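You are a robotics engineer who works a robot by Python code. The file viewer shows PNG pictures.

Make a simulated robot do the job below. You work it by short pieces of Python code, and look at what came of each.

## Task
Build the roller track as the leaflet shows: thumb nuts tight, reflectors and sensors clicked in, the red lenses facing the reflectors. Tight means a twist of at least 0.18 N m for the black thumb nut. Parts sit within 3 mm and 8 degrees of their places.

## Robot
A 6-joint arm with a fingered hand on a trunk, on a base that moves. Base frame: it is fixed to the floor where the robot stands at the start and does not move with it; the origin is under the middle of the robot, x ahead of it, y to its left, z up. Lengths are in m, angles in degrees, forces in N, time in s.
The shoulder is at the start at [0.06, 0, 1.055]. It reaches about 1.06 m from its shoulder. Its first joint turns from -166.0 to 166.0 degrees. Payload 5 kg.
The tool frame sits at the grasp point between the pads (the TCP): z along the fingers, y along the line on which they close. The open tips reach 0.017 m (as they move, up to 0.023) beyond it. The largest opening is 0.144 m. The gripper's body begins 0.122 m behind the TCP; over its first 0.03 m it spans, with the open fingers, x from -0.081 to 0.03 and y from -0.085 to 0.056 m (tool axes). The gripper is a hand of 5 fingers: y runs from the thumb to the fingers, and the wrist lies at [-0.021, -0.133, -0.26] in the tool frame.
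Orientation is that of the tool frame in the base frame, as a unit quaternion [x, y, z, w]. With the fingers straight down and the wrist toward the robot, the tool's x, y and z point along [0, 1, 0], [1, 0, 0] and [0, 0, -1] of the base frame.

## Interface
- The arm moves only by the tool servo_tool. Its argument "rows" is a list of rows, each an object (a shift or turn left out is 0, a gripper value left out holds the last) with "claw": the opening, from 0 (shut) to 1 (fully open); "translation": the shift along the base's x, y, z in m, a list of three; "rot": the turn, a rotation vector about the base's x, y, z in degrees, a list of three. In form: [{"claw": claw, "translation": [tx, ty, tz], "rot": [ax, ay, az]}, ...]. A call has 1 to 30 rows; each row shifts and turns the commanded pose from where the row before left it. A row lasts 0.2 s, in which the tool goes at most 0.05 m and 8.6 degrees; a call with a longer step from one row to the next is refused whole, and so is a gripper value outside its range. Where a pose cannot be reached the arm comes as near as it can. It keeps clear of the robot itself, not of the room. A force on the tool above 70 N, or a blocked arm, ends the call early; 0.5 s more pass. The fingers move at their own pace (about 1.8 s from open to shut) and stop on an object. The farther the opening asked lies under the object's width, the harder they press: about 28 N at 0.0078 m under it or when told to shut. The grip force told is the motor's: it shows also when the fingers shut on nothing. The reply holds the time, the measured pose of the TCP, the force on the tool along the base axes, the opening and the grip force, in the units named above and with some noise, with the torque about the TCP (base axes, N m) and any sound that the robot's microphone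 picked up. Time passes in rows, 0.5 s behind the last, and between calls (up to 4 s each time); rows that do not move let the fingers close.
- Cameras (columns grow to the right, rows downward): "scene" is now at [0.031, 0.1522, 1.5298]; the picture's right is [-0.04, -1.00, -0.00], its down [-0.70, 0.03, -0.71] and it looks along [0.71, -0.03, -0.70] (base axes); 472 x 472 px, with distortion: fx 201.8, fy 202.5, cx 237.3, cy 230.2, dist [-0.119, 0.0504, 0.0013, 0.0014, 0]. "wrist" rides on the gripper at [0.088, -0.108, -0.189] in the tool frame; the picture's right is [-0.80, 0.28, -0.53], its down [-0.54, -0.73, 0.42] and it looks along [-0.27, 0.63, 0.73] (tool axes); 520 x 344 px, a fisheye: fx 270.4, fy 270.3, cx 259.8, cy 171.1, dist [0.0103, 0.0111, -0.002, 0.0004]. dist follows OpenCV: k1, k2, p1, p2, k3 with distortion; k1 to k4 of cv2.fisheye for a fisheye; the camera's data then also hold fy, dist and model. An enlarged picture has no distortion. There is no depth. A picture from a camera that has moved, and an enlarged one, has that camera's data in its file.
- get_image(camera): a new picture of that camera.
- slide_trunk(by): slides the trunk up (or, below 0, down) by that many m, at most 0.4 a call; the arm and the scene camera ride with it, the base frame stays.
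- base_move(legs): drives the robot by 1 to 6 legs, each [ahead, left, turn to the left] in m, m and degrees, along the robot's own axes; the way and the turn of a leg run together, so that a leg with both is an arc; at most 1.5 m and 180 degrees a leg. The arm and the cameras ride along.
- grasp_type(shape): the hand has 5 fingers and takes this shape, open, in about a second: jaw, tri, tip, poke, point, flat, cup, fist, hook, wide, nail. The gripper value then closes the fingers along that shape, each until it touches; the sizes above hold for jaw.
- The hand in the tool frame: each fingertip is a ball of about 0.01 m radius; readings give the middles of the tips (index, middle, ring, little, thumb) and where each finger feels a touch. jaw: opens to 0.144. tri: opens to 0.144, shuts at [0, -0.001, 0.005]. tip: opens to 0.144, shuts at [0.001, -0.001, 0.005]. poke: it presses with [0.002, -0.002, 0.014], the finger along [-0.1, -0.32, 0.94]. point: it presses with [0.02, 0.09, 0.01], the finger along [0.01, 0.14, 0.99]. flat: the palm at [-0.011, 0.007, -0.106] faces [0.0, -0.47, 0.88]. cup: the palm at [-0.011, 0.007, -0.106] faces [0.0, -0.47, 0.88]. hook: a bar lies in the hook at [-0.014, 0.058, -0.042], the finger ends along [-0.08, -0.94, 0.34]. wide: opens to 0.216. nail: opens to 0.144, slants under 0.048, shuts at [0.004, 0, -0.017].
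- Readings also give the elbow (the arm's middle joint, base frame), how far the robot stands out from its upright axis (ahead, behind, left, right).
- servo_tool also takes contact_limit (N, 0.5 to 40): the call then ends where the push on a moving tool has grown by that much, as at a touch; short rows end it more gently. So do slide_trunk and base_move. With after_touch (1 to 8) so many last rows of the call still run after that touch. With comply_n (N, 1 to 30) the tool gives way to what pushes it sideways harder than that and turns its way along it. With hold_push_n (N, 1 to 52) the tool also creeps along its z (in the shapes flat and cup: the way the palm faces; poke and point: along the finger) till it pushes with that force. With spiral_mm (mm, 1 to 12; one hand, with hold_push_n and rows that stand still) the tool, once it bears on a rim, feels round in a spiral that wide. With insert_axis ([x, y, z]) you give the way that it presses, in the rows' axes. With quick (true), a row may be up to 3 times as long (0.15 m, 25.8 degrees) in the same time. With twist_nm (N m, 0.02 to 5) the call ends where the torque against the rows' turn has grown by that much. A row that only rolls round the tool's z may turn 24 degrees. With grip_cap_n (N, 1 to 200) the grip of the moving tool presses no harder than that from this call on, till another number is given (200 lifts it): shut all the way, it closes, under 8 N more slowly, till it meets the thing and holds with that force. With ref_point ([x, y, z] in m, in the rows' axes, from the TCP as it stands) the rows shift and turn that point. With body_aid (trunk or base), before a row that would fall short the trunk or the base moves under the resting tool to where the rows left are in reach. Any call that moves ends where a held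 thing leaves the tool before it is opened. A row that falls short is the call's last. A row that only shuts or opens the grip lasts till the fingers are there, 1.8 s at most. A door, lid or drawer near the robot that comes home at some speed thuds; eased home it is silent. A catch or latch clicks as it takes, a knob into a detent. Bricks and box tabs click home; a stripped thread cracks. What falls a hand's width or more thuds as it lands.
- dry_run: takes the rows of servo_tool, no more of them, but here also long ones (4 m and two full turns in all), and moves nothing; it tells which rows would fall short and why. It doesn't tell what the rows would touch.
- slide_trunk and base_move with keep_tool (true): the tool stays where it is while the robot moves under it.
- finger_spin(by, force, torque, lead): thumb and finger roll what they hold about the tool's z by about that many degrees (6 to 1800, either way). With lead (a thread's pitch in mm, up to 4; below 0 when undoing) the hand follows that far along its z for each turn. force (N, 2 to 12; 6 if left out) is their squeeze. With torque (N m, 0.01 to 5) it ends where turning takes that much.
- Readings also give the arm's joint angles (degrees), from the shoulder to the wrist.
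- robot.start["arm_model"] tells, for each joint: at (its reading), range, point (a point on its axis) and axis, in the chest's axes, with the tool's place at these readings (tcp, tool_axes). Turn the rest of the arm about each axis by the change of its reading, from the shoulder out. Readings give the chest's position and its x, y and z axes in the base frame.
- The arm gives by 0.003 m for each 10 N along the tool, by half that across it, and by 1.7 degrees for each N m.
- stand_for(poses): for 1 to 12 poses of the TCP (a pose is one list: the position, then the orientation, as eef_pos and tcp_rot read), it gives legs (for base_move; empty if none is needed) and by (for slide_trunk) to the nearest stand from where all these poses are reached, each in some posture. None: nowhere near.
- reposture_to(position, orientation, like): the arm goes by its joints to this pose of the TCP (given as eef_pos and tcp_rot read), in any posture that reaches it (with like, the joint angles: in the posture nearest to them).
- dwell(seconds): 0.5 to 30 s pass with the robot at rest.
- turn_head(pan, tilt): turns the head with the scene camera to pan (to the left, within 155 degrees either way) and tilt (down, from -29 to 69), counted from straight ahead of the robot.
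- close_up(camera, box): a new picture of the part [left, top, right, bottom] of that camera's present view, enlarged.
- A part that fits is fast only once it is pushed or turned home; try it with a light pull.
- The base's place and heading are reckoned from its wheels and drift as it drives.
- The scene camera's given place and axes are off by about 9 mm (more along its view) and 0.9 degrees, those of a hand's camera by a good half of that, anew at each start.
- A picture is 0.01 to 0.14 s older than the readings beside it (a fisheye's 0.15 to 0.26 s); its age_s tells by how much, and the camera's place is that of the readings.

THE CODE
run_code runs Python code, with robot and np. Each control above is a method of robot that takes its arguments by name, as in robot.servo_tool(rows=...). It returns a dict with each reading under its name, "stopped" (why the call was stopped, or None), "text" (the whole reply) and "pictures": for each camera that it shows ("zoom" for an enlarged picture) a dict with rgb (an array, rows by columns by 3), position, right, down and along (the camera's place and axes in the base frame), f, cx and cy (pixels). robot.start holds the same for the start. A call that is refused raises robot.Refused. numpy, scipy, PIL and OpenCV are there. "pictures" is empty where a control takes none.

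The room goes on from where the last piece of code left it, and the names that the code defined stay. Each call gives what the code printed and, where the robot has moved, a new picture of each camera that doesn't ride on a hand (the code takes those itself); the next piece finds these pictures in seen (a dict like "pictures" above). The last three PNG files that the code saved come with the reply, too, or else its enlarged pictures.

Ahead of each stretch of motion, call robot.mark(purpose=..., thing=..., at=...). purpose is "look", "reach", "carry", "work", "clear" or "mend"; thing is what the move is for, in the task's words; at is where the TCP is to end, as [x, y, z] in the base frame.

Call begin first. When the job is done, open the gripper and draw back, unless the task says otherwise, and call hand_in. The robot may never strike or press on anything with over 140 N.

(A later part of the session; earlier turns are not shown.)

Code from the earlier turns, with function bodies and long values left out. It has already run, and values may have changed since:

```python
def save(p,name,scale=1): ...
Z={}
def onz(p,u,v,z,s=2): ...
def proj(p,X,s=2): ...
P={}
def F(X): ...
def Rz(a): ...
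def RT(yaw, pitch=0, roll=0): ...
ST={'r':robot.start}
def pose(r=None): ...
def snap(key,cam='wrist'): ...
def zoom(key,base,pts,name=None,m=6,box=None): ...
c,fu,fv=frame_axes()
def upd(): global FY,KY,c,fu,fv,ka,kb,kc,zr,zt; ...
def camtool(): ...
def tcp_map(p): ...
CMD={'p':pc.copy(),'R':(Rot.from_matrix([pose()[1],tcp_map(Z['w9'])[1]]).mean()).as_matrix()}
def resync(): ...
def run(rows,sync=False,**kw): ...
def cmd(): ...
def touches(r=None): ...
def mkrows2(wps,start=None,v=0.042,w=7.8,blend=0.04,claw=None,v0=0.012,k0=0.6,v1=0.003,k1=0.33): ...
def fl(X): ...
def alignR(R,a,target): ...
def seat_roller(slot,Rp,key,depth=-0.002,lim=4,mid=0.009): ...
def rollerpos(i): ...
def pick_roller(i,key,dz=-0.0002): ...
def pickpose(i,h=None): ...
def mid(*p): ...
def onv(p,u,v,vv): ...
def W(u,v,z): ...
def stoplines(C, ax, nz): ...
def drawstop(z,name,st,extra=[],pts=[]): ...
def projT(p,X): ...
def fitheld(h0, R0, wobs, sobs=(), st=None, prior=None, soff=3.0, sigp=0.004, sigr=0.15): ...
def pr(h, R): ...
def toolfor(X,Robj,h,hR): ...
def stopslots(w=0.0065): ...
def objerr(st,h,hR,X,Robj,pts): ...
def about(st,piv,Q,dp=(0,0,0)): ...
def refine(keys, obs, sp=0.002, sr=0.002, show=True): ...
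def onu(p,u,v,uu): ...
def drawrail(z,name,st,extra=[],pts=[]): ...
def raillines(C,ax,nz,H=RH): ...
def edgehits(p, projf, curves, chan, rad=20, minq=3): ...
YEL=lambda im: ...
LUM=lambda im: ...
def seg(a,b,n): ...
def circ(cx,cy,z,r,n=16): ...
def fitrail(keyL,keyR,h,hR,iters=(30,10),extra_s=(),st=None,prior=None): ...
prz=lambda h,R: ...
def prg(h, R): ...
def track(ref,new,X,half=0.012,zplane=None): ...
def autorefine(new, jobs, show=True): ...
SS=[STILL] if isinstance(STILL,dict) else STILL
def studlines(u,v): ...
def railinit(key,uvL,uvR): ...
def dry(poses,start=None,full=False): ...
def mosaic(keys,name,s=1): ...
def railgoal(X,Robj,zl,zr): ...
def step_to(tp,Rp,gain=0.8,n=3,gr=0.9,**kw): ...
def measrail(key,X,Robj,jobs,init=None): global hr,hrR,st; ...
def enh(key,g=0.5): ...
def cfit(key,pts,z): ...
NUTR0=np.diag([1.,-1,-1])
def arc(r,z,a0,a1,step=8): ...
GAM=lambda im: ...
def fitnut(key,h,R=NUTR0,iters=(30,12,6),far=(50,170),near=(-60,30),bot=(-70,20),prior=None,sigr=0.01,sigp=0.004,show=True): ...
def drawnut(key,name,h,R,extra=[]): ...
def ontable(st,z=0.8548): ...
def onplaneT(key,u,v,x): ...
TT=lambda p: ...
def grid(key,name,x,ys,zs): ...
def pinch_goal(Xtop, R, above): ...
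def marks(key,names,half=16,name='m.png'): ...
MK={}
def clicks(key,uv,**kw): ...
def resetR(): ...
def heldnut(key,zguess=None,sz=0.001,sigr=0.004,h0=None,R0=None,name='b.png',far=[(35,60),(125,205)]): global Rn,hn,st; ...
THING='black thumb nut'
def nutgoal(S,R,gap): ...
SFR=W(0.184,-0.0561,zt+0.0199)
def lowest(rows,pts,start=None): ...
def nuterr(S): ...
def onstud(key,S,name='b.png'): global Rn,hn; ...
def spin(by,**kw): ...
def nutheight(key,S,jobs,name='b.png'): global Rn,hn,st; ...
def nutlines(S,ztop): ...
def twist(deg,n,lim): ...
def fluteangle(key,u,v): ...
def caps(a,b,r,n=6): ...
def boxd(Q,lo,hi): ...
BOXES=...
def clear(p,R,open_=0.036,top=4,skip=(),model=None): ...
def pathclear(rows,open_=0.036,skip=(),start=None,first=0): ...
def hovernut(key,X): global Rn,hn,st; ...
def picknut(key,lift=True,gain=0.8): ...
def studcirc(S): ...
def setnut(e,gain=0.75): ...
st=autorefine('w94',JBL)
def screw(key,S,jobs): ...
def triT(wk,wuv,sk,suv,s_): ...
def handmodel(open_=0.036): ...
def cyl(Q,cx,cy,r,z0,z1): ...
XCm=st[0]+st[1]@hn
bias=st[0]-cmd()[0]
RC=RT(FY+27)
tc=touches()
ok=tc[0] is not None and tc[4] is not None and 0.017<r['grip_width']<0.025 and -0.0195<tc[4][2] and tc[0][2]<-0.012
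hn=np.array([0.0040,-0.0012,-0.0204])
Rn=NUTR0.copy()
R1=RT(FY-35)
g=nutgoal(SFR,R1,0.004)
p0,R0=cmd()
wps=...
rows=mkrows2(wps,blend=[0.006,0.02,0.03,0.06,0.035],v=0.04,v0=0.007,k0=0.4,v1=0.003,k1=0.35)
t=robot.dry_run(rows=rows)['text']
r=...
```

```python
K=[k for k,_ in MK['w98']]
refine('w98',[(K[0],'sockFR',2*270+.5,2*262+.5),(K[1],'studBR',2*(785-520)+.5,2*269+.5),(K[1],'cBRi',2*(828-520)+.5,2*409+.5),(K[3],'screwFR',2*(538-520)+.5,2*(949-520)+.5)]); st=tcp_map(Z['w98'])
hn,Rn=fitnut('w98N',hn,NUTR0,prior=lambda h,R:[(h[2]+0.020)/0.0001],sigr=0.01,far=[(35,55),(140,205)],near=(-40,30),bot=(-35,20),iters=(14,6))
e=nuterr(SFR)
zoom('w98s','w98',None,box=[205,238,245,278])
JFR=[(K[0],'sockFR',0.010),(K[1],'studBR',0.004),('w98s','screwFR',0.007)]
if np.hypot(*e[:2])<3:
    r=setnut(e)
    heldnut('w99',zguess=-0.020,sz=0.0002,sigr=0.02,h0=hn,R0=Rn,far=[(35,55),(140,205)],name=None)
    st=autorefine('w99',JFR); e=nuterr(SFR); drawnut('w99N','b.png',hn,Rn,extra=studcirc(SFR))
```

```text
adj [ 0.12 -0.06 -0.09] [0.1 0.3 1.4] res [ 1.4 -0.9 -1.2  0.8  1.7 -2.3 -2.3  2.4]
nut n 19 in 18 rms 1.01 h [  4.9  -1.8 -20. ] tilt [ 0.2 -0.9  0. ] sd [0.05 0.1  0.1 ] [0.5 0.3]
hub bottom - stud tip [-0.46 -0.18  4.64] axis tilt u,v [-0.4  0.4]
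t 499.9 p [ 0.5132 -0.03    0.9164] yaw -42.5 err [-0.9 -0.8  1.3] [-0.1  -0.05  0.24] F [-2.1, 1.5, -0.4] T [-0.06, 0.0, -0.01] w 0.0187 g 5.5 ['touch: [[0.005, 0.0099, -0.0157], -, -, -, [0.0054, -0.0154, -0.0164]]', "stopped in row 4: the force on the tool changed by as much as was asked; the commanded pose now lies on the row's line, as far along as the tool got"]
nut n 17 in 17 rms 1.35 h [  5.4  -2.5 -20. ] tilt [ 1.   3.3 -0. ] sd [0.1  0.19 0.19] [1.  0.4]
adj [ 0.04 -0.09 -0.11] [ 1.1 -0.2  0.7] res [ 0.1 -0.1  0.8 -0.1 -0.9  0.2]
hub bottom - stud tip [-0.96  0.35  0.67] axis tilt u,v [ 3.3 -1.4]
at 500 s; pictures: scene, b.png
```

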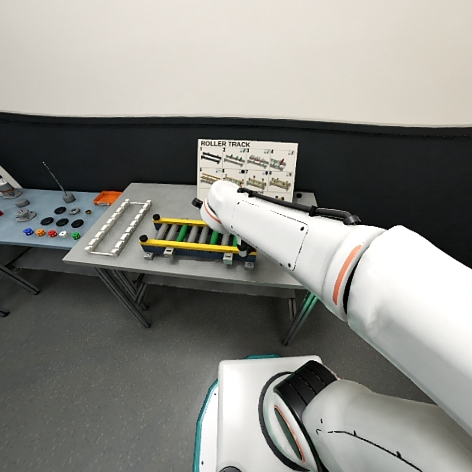

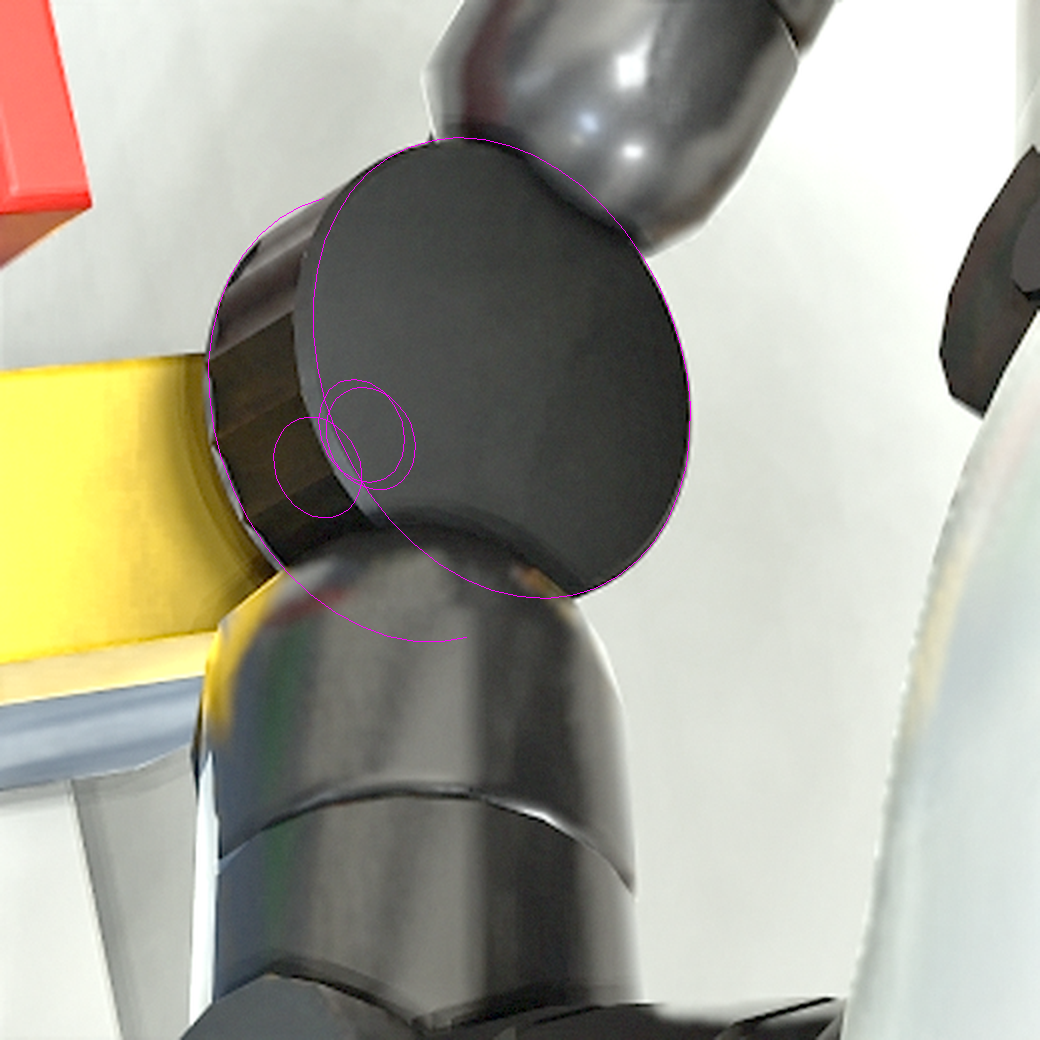

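```python
hn,Rn=fitnut('w99N',np.array([0.006,-0.0025,-0.020]),NUTR0,prior=lambda h,R:list(((st[0]+st[1]@h)-SFR)[:2]/0.00005),sigr=0.004,sigp=0.01,far=[(35,55),(140,205)],near=(-40,30),bot=(-35,20),iters=(20,10,6))
z0=F(st[0]+st[1]@hn)[2]; print(F(st[0]+st[1]@hn))
d=st[1]@np.r_[(hn-[0.0038,-0.0008,0])[:2],0]*0.7; d[2]=-0.0006; print(d)
robot.mark(purpose='work',thing=THING,at=fl(CMD['p']+[0,0,-0.005]))
r=run([{'translation':fl(d)}])
r=spin(360,force=6,torque=0.12,lead=1.1)
z1=nutheight('w100',SFR,JFR,name='a.png'); print('sank',z0-z1)
```

```text
nut n 16 in 16 rms 1.25 h [  5.9  -2.9 -20. ] tilt [ 0.1 -0.2  0. ] sd [0.17 0.2  0.31] [0.2 0.3]
[183.2055 -56.1867  34.9388]
[-0.0001  0.0021 -0.0006]
t 500.4 p [ 0.5121 -0.0297  0.9137] yaw -42.6 err [-1.8 -2.5 -0.8] [ 0.09 -0.21  0.08] F [-1.1, -3.1, -0.8] T [0.07, -0.07, 0.01] w 0.0192 g 5.9 ['touch: [[0.0035, 0.011, -0.016], -, -, -, [0.0053, -0.0134, -0.0167]]']
['t: 522.9', 'eef_pos: [0.5133, -0.0288, 0.9139]', 'tcp_rot: [0.915, 0.402, 0.002, 0.0]', 'contact_force: [-0.6, -0.5, 0.7]', 'torque: [0.0, -0.04, 0.0]', 'grip_width: 0.0259', 'grasp_force: 0.1', 'fingers rolled: 358.0', 'strokes: 11']
nut n 19 in 18 rms 1.06 h [  3.3  -1.1 -19.4] tilt [0.2 0.  0. ] sd [0.05 0.07 0.12] [0.5 0.4]
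nut top [183.96 -55.92  32.65]
sank 2.291586502744856
at 523 s; pictures: scene, a.png
```

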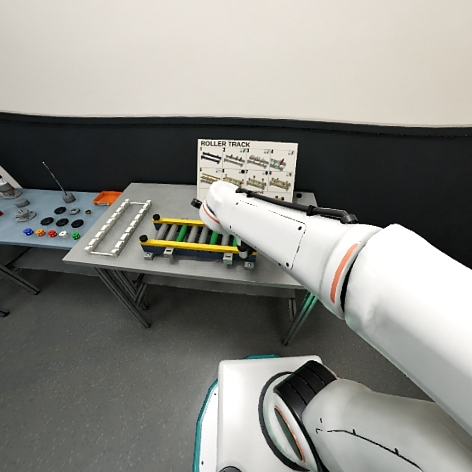

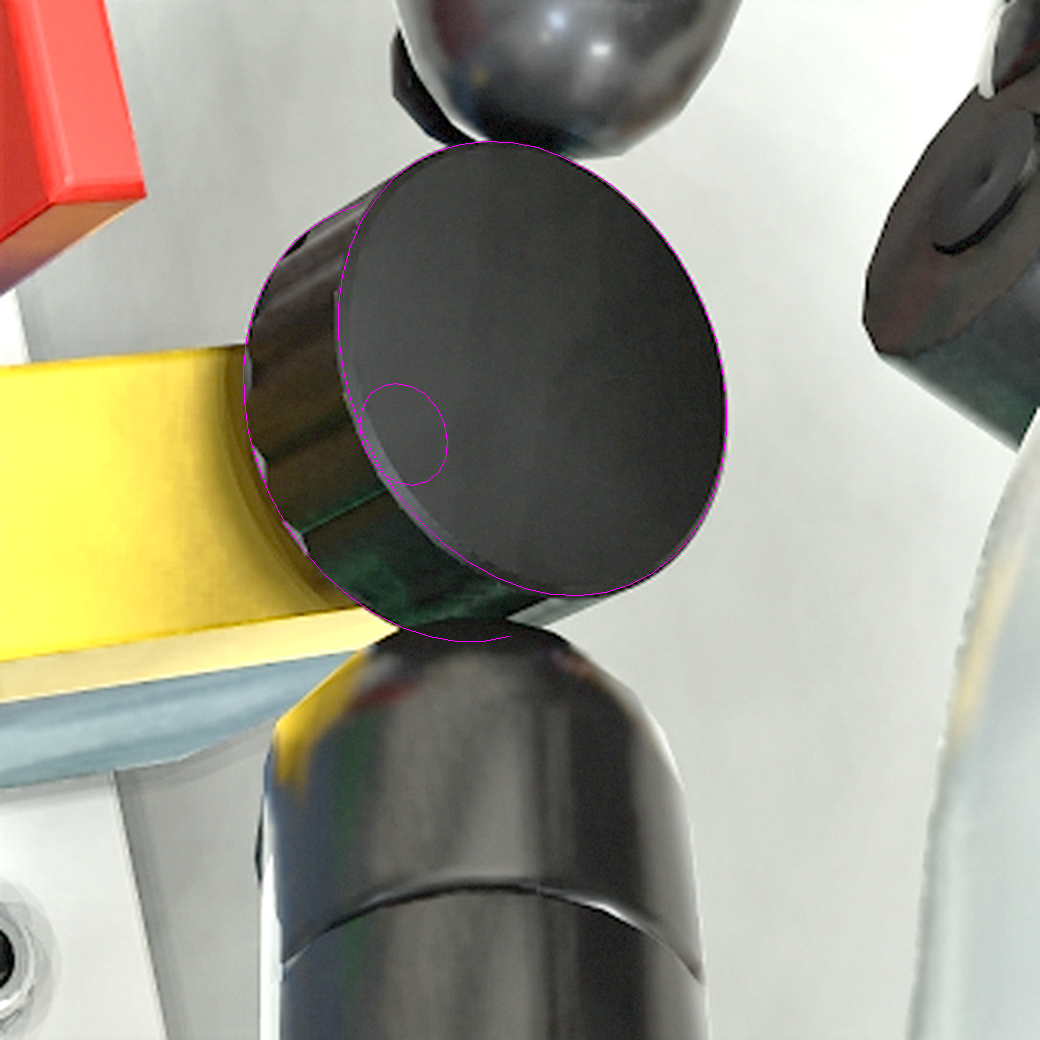

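```python
r=spin(900,force=8,lead=1.3)
z2=nutheight('w101',SFR,JFR,name='a.png'); print('sank',z1-z2)
```

```text
['t: 580.3', 'eef_pos: [0.5134, -0.0281, 0.9111]', 'tcp_rot: [0.916, 0.402, 0.002, 0.0]', 'contact_force: [-0.4, 0.0, -0.1]', 'mean force: [-0.82, -0.33, 0.16]', 'torque: [0.0, 0.02, 0.01]', 'grip_width: 0.027', 'grasp_force: 0.2', 'fingers rolled: 898.0', 'strokes: 28', 'stopped: it turns too hard, or the strokes slip, at about 0.11 N m']
nut n 23 in 22 rms 1.22 h [  3.2  -0.9 -19.4] tilt [0.1 2.9 0. ] sd [0.04 0.05 0.09] [0.4 0.3]
nut top [183.99 -56.1   29.68]
sank 2.9700932189615763
at 580 s; pictures: scene, a.png
```

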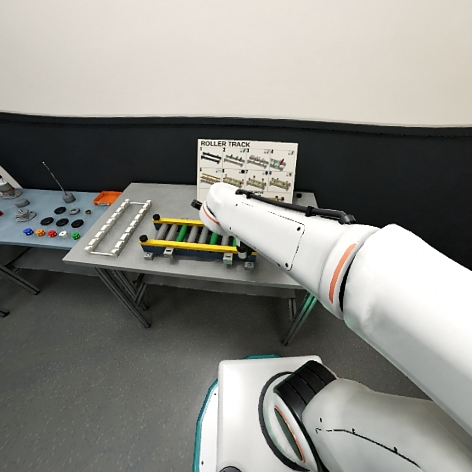

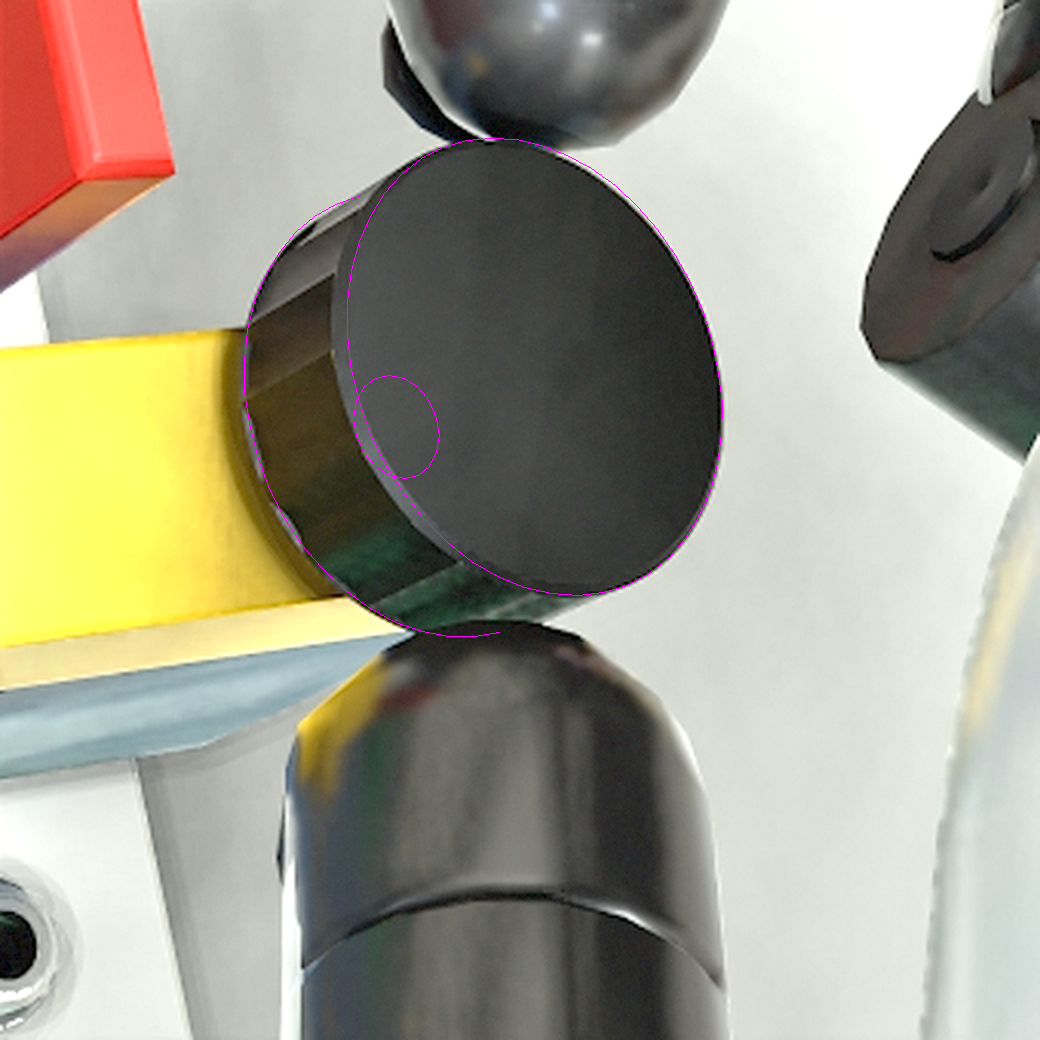

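```python
def turnrows(deg,n,piv):
    pv=CMD['R']@np.array(piv); rows=[]; Q=Rz(deg/n)
    for i in range(n):
        rows.append({'translation':fl(pv-Q@pv),'rot':[0,0,deg/n]}); pv=Q@pv
    return rows
resync(); PV=[0.0035,-0.001,0]
back=turnrows(23,4,PV); back[0]['claw']=0.235
fw=turnrows(-80,20,PV)
print(robot.dry_run(rows=back+[{'translation':[0,0,0],'rot':[0,0,-20]}]*4)['text'].split('\n')[0], pathclear(back,0.034))
r=run(back)
r=run([{'claw':0.0},{'claw':0.0},{'claw':0.0}],grip_cap_n=25); print(r['fingertips'])
snap('w102'); zoom('w102N','w102',None,box=[238,198,298,258]); save(enh('w102N',0.6),'a.png',2)
r=run(turnrows(-80,20,PV)+SS*2,twist_nm=0.26); print(r['fingertips'])
if r['stopped']: CMD['R']=pose(r)[1]
snap('w103'); zoom('w103N','w103',None,box=[238,198,298,258]); save(enh('w103N',0.6),'b.png',2)
```

```text
every row is in reach (8.7, 'railF', 0)
t 581.8 p [ 0.5151 -0.0284  0.9107] yaw -19.5 err [-0.3 -1.   0.7] [ 0.16 -0.03  0.16] F [0.2, 1.0, 0.2] T [0.02, -0.02, 0.01] w 0.0321 g 0.0 []
t 583.7 p [ 0.515  -0.0288  0.9102] yaw -19.6 err [-0.4 -1.4  0.2] [ 0.16 -0.03  0.06] F [0.0, -1.2, 0.1] T [0.0, -0.02, -0.01] w 0.019 g 25.1 ['mean force: [0.59, -0.33, 0.02]', 'touch: [[0.0037, 0.0117, -0.0165], -, -, -, [0.0033, -0.0139, -0.0165]]']
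[[0.0038, 0.0178, -0.0156], [-0.0115, -0.0041, -0.0812], [-0.0344, -0.0095, -0.0906], [-0.0516, -0.0094, -0.0994], [0.0032, -0.0216, -0.019]]
t 587.4 p [ 0.5129 -0.0254  0.9086] yaw -59.4 err [-0.9  1.1 -1.2] [ 0.22 -0.42  4.33] F [-0.7, -3.1, 0.4] T [0.07, -0.02, 0.24] w 0.0184 g 25.0 ['touch: [[0.0034, 0.0113, -0.0157], -, -, -, [0.0024, -0.014, -0.0193]]', 'stopped in row 11: the torque grew by the amount asked; the commanded pose is now the measured one']
[[0.0038, 0.0178, -0.0156], [-0.0113, -0.0033, -0.0827], [-0.0373, -0.0054, -0.0923], [-0.0518, -0.0062, -0.0998], [0.0013, -0.0219, -0.0192]]
at 587 s; pictures: scene, a.png, b.png
```

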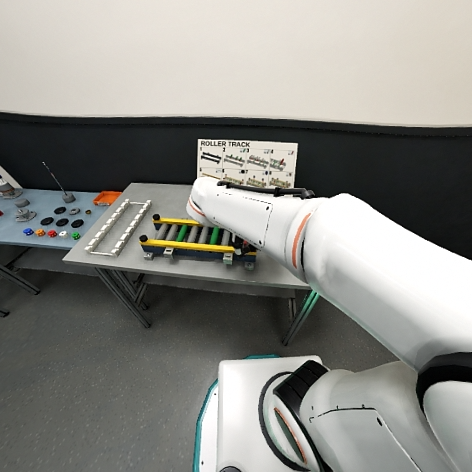

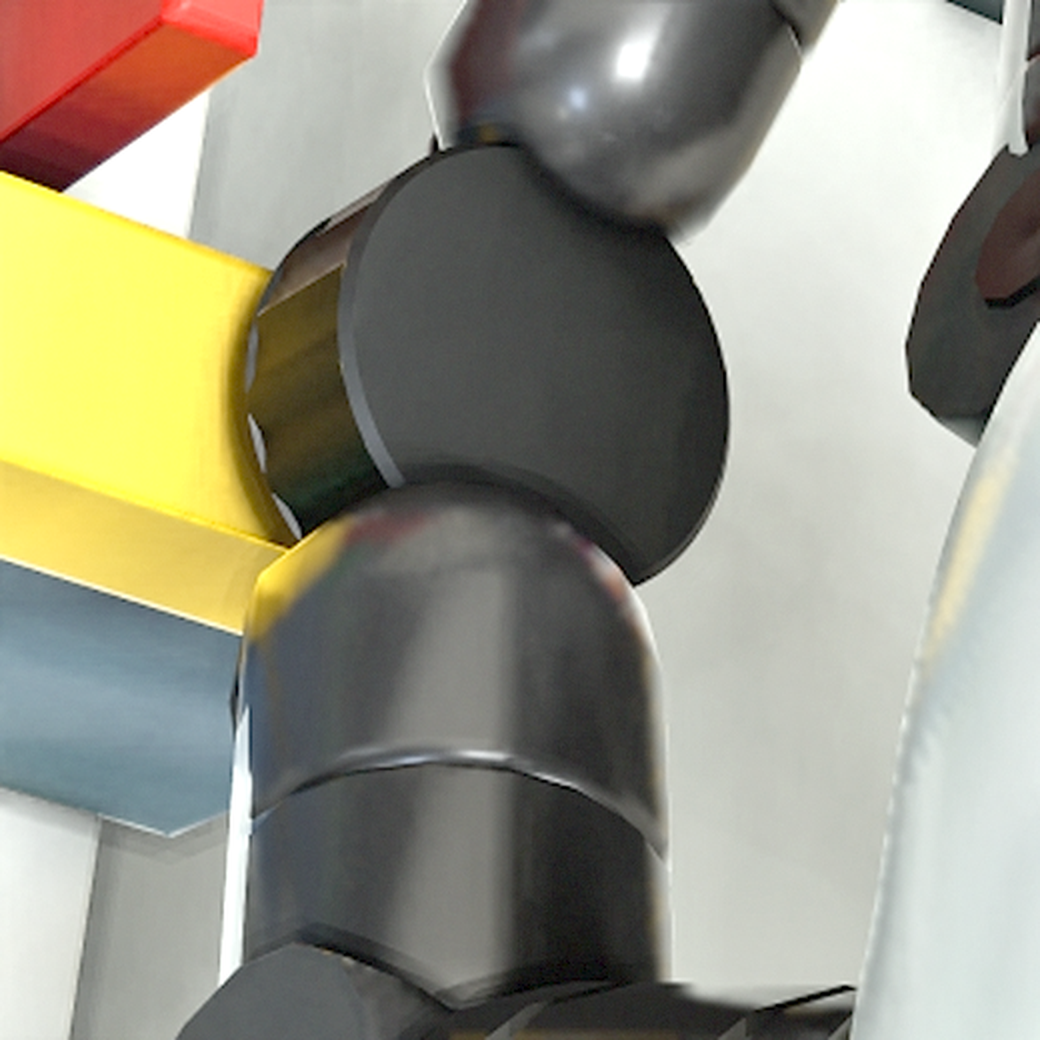

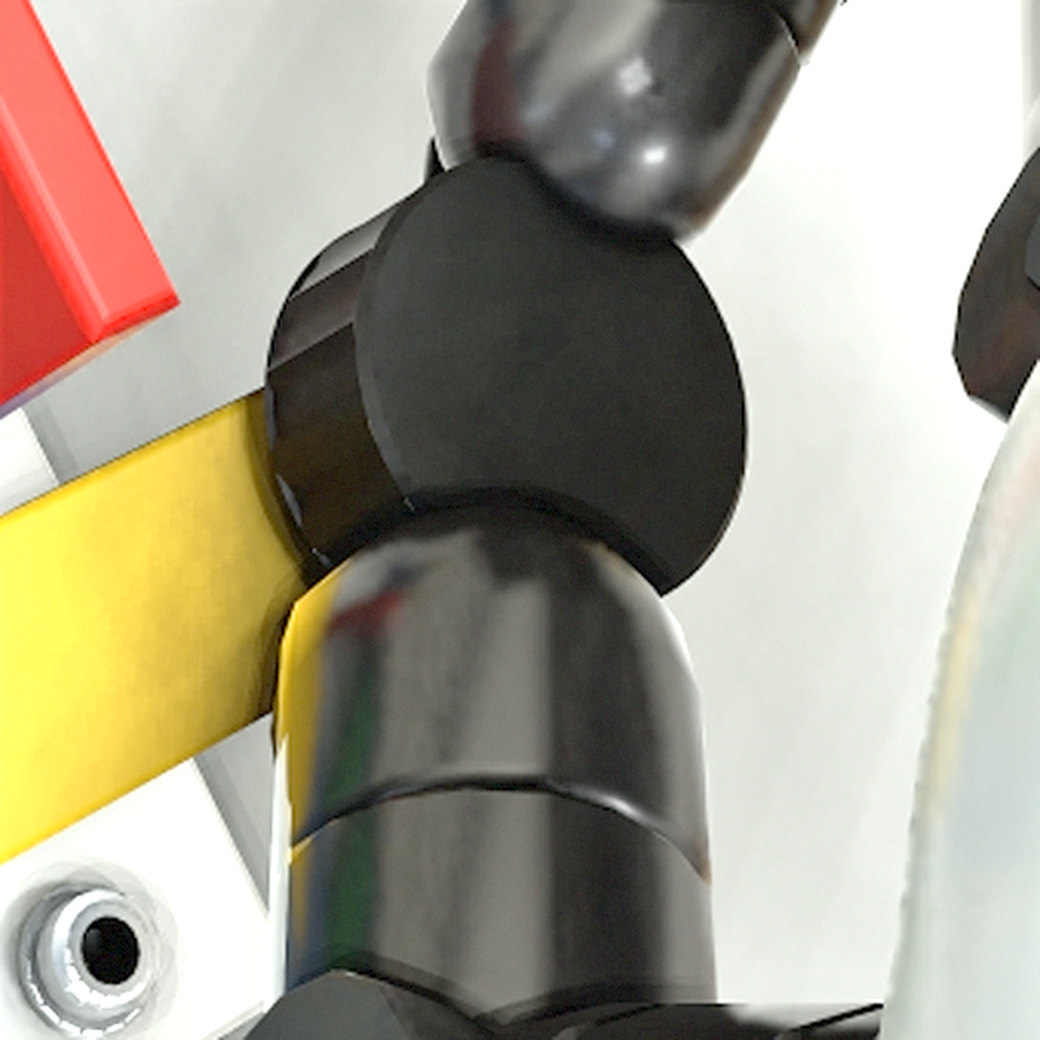

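```python
resync(); BOXES['nutFR']=((171,-69,14),(197,-43,30))
robot.mark(purpose='clear',thing=THING,at=fl(CMD['p']+[0,0,0.05]))
r=run([{'claw':0.24},{'claw':0.24}])
p0,R0=cmd()
rows=mkrows2([(p0+[0,0,0.05],R0),(W(0.25,0.01,0.975),RT(FY-30))],blend=0.025,v1=0.014,k1=0.7); print(len(rows),pathclear(rows,first=2))
r=run(rows)
XD=P['nutD']; robot.mark(purpose='reach',thing=THING,at=fl(XD+[0,0,0.003]))
r=robot.grasp_type(shape='tip'); ST['r']=r; print(r['fingertips'])
RD_=RT(FY-2)
rows=mkrows2([(W(0.385,0.17,0.97),RT(FY-8)),(W(0.398,0.30,0.905),RD_)],blend=0.06,claw=0.24,v1=0.008,k1=0.5); print(len(rows),pathclear(rows))
t=robot.dry_run(rows=rows)['text']; print(t)
if 'every row is in reach' in t:
    r=run(rows+SS); print(r['fingertips'])
    snap('w104'); st=tcp_map(Z['w104']); zoom('w104I','w104',None,box=[235,85,375,225]); grid('w104I','a.png',11,range(20,81,10),range(-120,11,10)); save(Z['w104'],'b.png',2)
    snap('s104','scene'); zoom('s104z','s104',[st[0]+[0,0,0.06]],m=32,name='c.png')
```

```text
t 589.1 p [ 0.5126 -0.0252  0.9083] yaw -59.7 err [-1.2  1.3 -1.5] [-0.14  0.08 -0.36] F [0.0, -0.4, 0.0] T [0.0, -0.02, -0.01] w 0.0355 g 0.1 ['mean force: [-0.08, -0.98, 0.14]']
6 (39.2, 'nutFR', 2)
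t 590.8 p [ 0.5733 -0.0992  0.9746] yaw -38.2 err [ 0.8 -0.2 -0.4] [ 0.16  0.46 -0.46] F [-1.1, 0.0, 0.4] T [0.01, -0.05, 0.03] w 0.0352 g 0.1 []
[[-0.0002, 0.0801, 0.0042], [-0.0118, -0.0051, -0.0674], [-0.0342, -0.01, -0.0791], [-0.0525, -0.0122, -0.0878], [0.0012, -0.083, 0.0035]]
11 (25.8, 'leaflet', 9)
every row is in reach
fingertips at the last pose, as now bent (base frame): [[0.919, -0.299, 0.901], [0.833, -0.295, 0.972], [0.824, -0.317, 0.984], [0.819, -0.333, 0.993], [0.759, -0.269, 0.902]]
t 595.2 p [ 0.8391 -0.2817  0.904 ] yaw -10.4 err [-1.   2.8 -1. ] [ 0.01  0.16 -0.69] F [0.8, -0.1, -0.5] T [0.01, 0.0, 0.04] w 0.036 g 0.1 []
[[0.0007, 0.0265, 0.0063], [-0.0118, -0.0051, -0.0674], [-0.0346, -0.0105, -0.0774], [-0.0514, -0.0126, -0.0869], [-0.0002, -0.0286, 0.0052]]
at 595 s; pictures: scene, a.png, b.png, c.png
```

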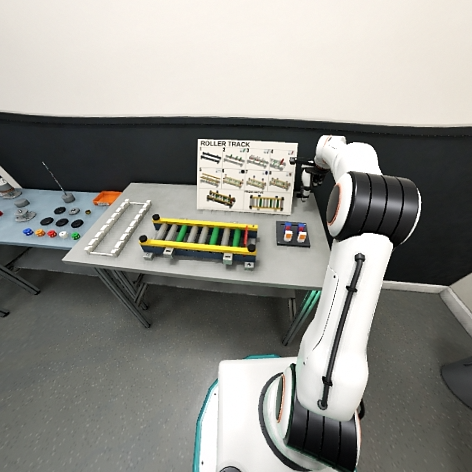

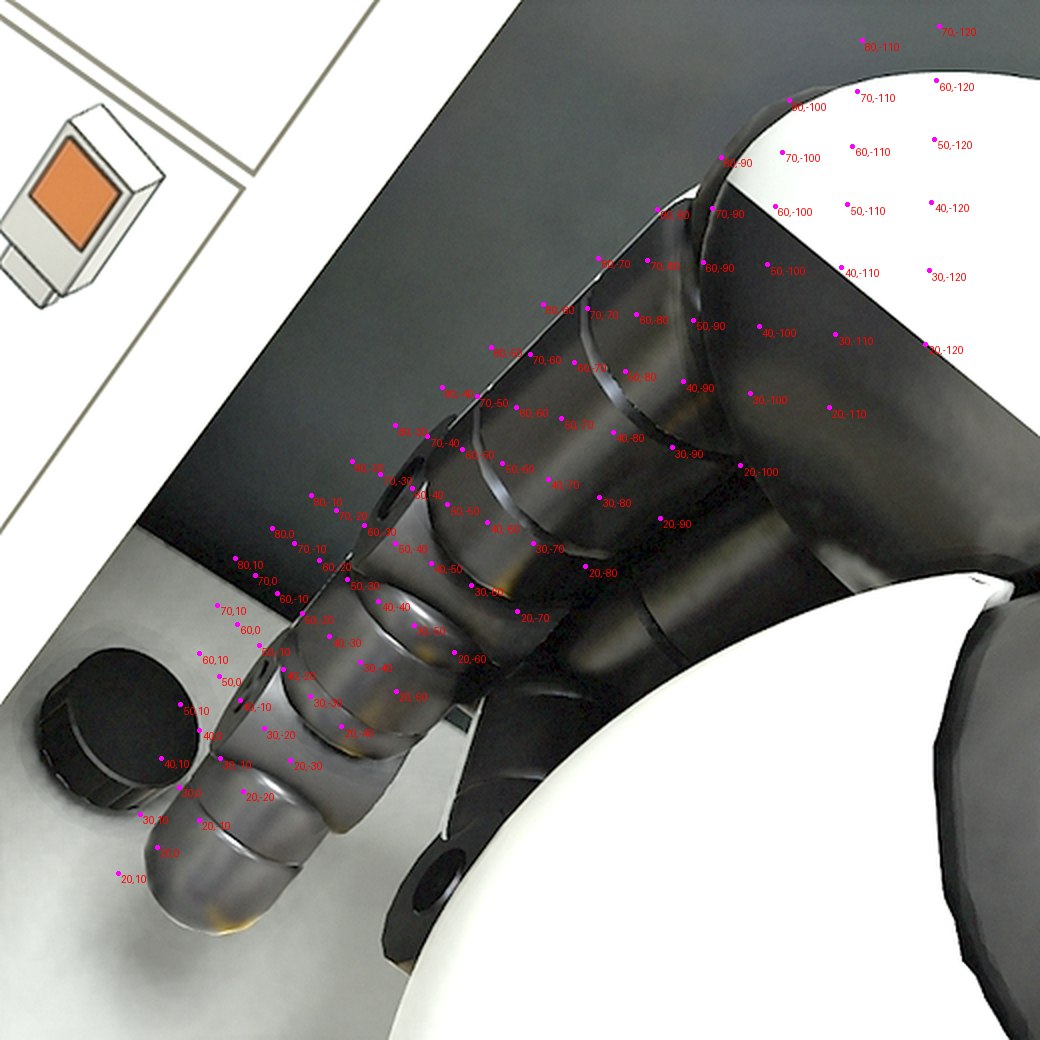

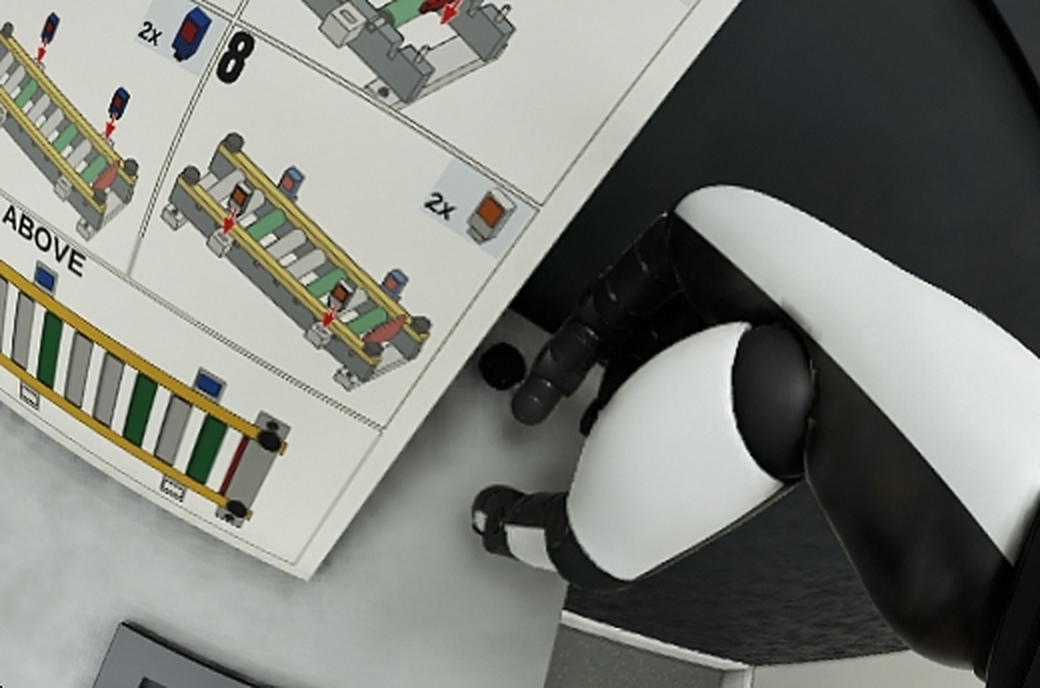

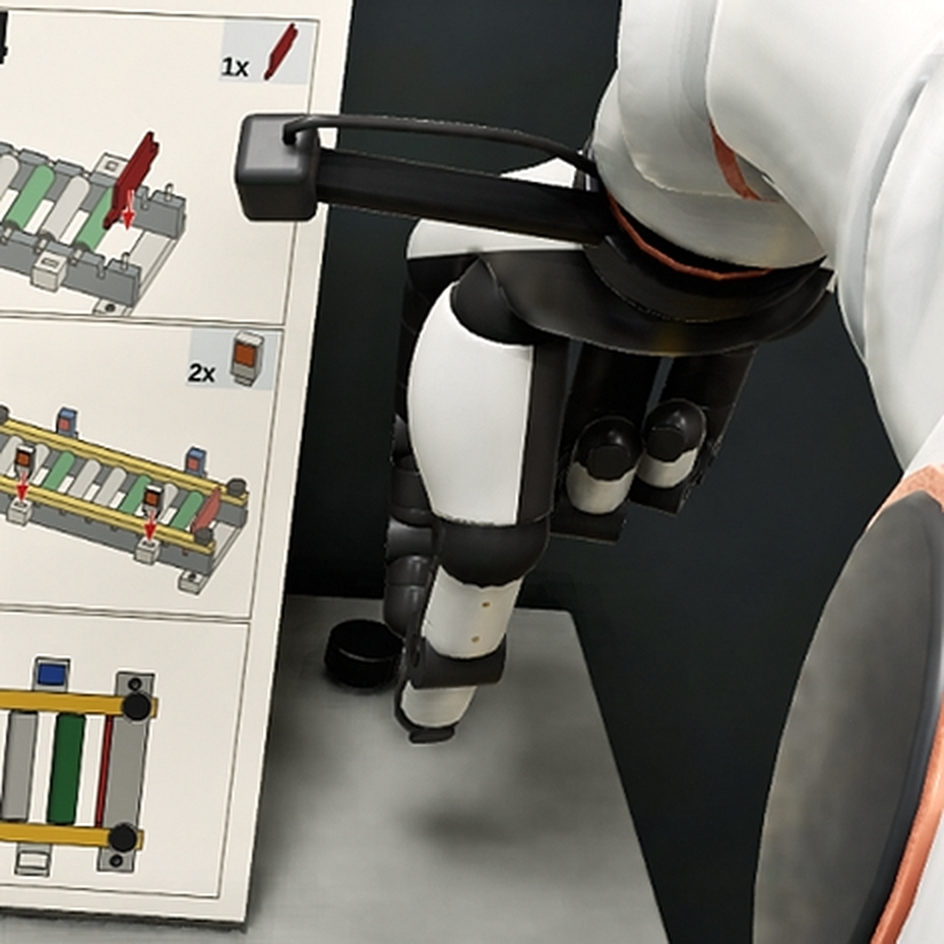

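```python
uv=proj(Z['w104'],XD,1); zoom('w104N','w104',None,box=[int(uv[0]-22),int(uv[1]-22),int(uv[0]+22),int(uv[1]+22)])
hn,Rn=fitnut('w104N',st[1].T@(XD-st[0]),NUTR0,prior=lambda h,R:[((st[0]+st[1]@h)[2]-0.8547)/0.00005],sigr=0.003,far=(50,190),near=(-60,30),bot=(-80,20),iters=(50,20,6))
XDm=st[0]+st[1]@hn; print(F(XDm)); drawnut('w104N','a.png',hn,Rn)
PINT=np.array([0.0003,-0.001,0.004])
for th in (0,3,5,7):
    R=RT(FY+th,-1.0); g=XDm-R@PINT
    print(th,dry([(g+[0,0,0.022],R),(g,R)])[:150])
R=RT(FY+4,-1.0); g=XDm-R@PINT; cam=g+R@camtool()[0]
for dz in (0,0.022):
    a=F(cam+[0,0,dz]); b=F(XDm); t_=(343-a[0])/(b[0]-a[0]); q=a+(b-a)*t_; print('sight line over leaflet edge',q[2]-(-52.7+(q[1]-221)*256.6/153))
```

```text
nut n 32 in 31 rms 1.0 h [ 2.9 74.4 49.2] tilt [-0.1 -1.4  0. ] sd [0.05 0.07 0.05] [0.2 0.4]
[395.9581 372.6196 -45.7489]
0 every row is in reach
3 every row is in reach
5 every row is in reach
7 every row is in reach
sight line over leaflet edge 11.491431898857186
sight line over leaflet edge 26.268651893975075
at 595 s; pictures: scene, a.png
```

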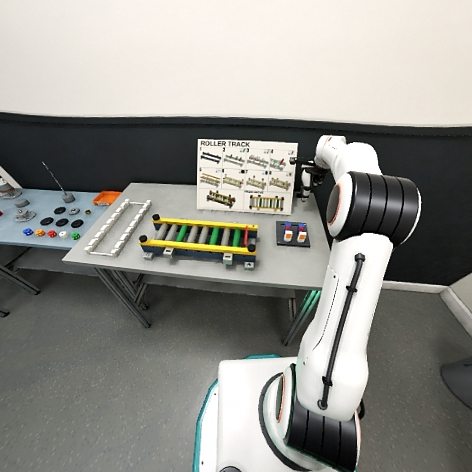

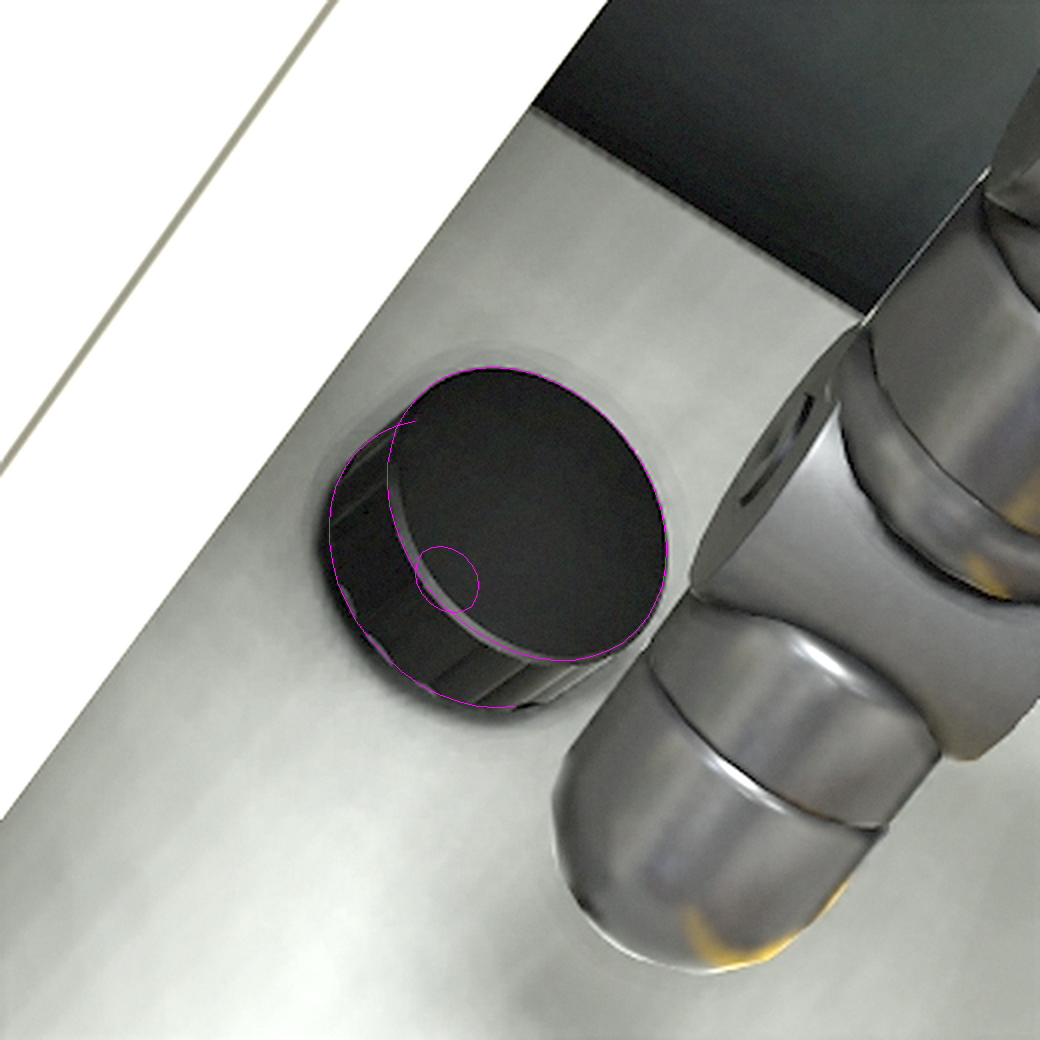

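```python
print(F(onz(Z['w104N'],535,105,0.840)))
bias=st[0]-cmd()[0]; print(bias)
RD_=RT(FY+4,-1.0); g=XDm-RD_@np.array([0.0003,0.0005,0.004])-bias*0.5
rows=mkrows2([(g+[0,0,0.027]-0.014*fv,RD_)],v=0.025,v1=0.008,k1=0.6); print(len(rows))
r=run(rows)
r=run([{'translation':fl(0.0035*fv+[0,0,-0.001])}]*4+SS,contact_limit=2)
def hovernut2(key,X,box=None):
    global st,hn,Rn
    snap(key); st=tcp_map(Z[key]); uv=proj(Z[key],X,1); zoom(key+'N',key,None,box=[int(uv[0]-27),int(uv[1]-25),int(uv[0]+23),int(uv[1]+25)])
    hn,Rn=fitnut(key+'N',st[1].T@(X-st[0]),NUTR0,prior=lambda h,R:[((st[0]+st[1]@h)[2]-0.8547)/0.0001],sigr=0.006,far=[(40,70),(120,200)],near=(-40,30),bot=(-45,20),iters=(50,20,6))
    drawnut(key+'N','b.png',hn,Rn); save(Z[key],'a.png',2); print('nut at',F(st[0]+st[1]@hn))
hovernut2('w105',XDm)
```

```text
[389.7571 422.9411 -60.4571]
[-0.0013  0.003  -0.001 ]
4
t 596.5 p [ 0.8997 -0.292   0.8852] yaw -4.3 err [ 1.1  0.1 -1. ] [ 0.12  0.1  -0.6 ] F [0.6, -0.6, 0.5] T [-0.01, 0.02, 0.0] w 0.036 g 0.0 []
t 597.7 p [ 0.9141 -0.2948  0.8829] yaw -4.3 err [ 1.7 -0.8  0.7] [ 0.04  0.03 -0.6 ] F [-0.6, 0.0, 0.5] T [-0.01, 0.03, 0.01] w 0.036 g 0.0 []
nut n 22 in 19 rms 1.08 h [ 1.5 -1.4 27.7] tilt [ 0.  -1.1  0. ] sd [0.05 0.08 0.11] [0.3 0.4]
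nut at [396.0948 373.8166 -45.7161]
at 598 s; pictures: scene, b.png, a.png
```

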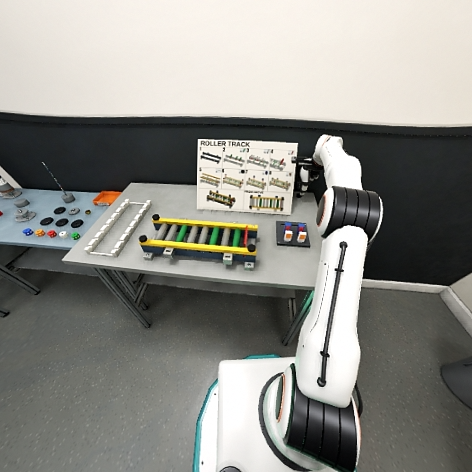

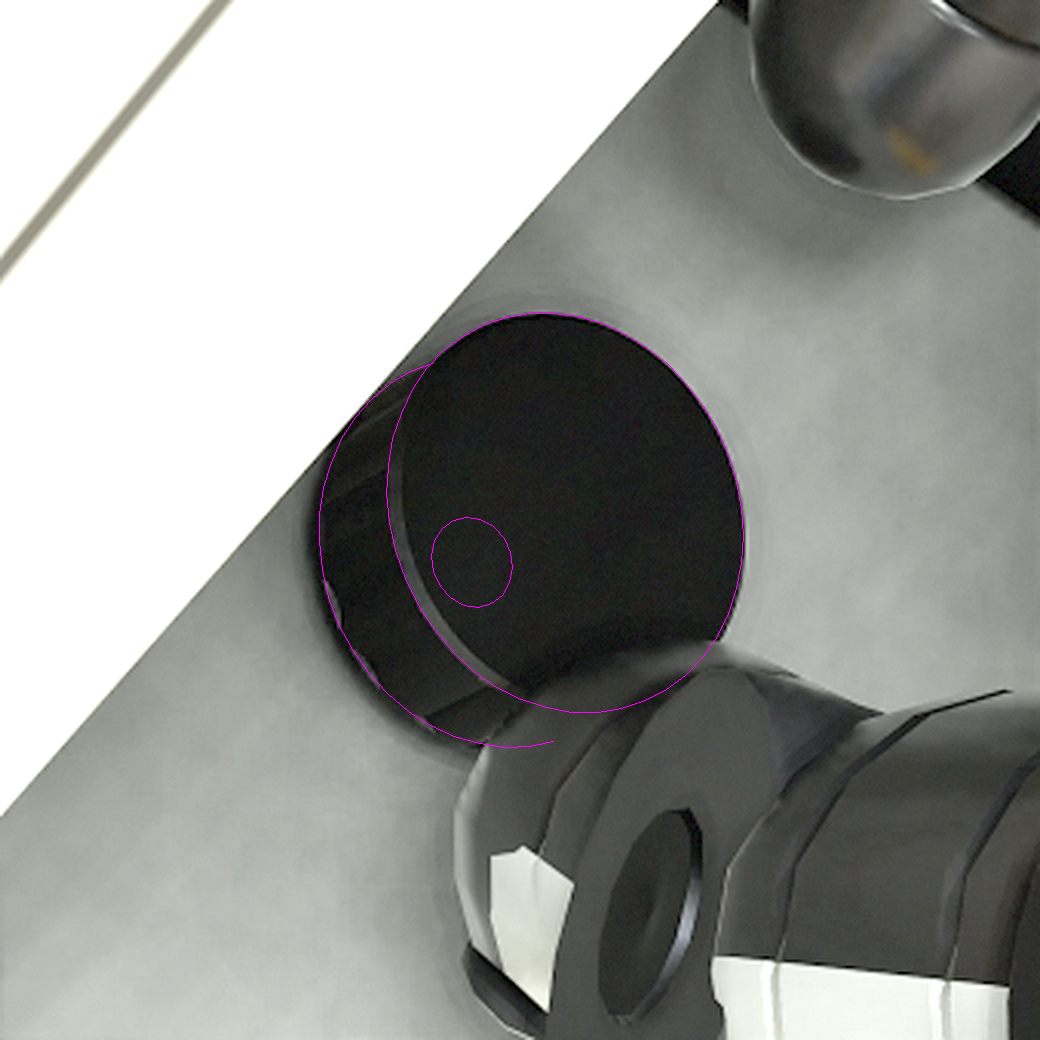

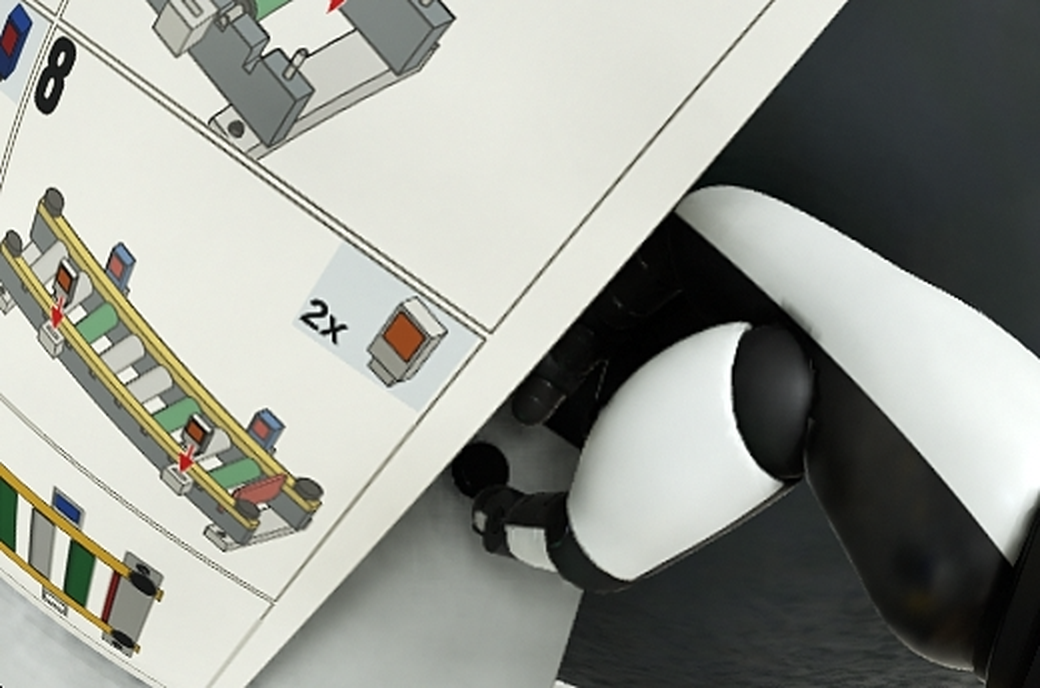

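```python
d=st[1]@(hn-np.array([0.0003,-0.0005,0.004])); print(d*1000)
lat=np.r_[d[:2]*0.8,0]; dz=d[2]+0.0018
rows=[{'translation':fl(lat*a+[0,0,dz/5])} for a in (0.4,0.35,0.25,0,0)]+[{'translation':[0,0,-0.0009]}]*5+[{'translation':[0,0,0.0006]}]
r=run(rows,contact_limit=1.5,after_touch=1); resync(); print(r['fingertips'])
def heldnutT(key,z0=None,sz=0.0005,sigr=0.004,name='b.png',h0=None):
    global st,hn,Rn
    snap(key); st=tcp_map(Z[key]); zoom(key+'N',key,None,box=[226,200,286,260])
    z0=z0 if z0 is not None else st[0][2]-0.8547
    hn,Rn=fitnut(key+'N',np.array([0.0003,-0.001,z0]) if h0 is None else h0,NUTR0,prior=lambda h,R:[(h[2]-z0)/sz],sigr=sigr,far=[(35,60),(135,190)],near=(-30,30),bot=(-30,20),iters=(30,14,6))
    if name: drawnut(key+'N',name,hn,Rn)
heldnutT('w106')
```

```text
[ -0.3356   1.2821 -23.6878]
t 600.5 p [ 0.9109 -0.2931  0.8587] yaw -4.3 err [-1.3 -0.1  2.3] [ 0.04  0.03 -0.6 ] F [0.6, -0.3, 2.6] T [0.0, 0.04, 0.04] w 0.034 g 0.2 ['touch: [-, -, -, -, [0.0052, -0.0336, 0.0175]]', 'a touch in row 10; it went on from row 11']
[[0.0007, 0.0265, 0.0063], [-0.0118, -0.0051, -0.0674], [-0.0346, -0.0105, -0.0774], [-0.0514, -0.0126, -0.0869], [-0.0002, -0.028, 0.0051]]
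nut n 6 in 6 rms 0.21 h [ 0.5 -0.1  3.6] tilt [-0. -0.  0.] sd [0.27 0.35 0.49] [0.2 0.2]
at 601 s; pictures: scene, b.png
```

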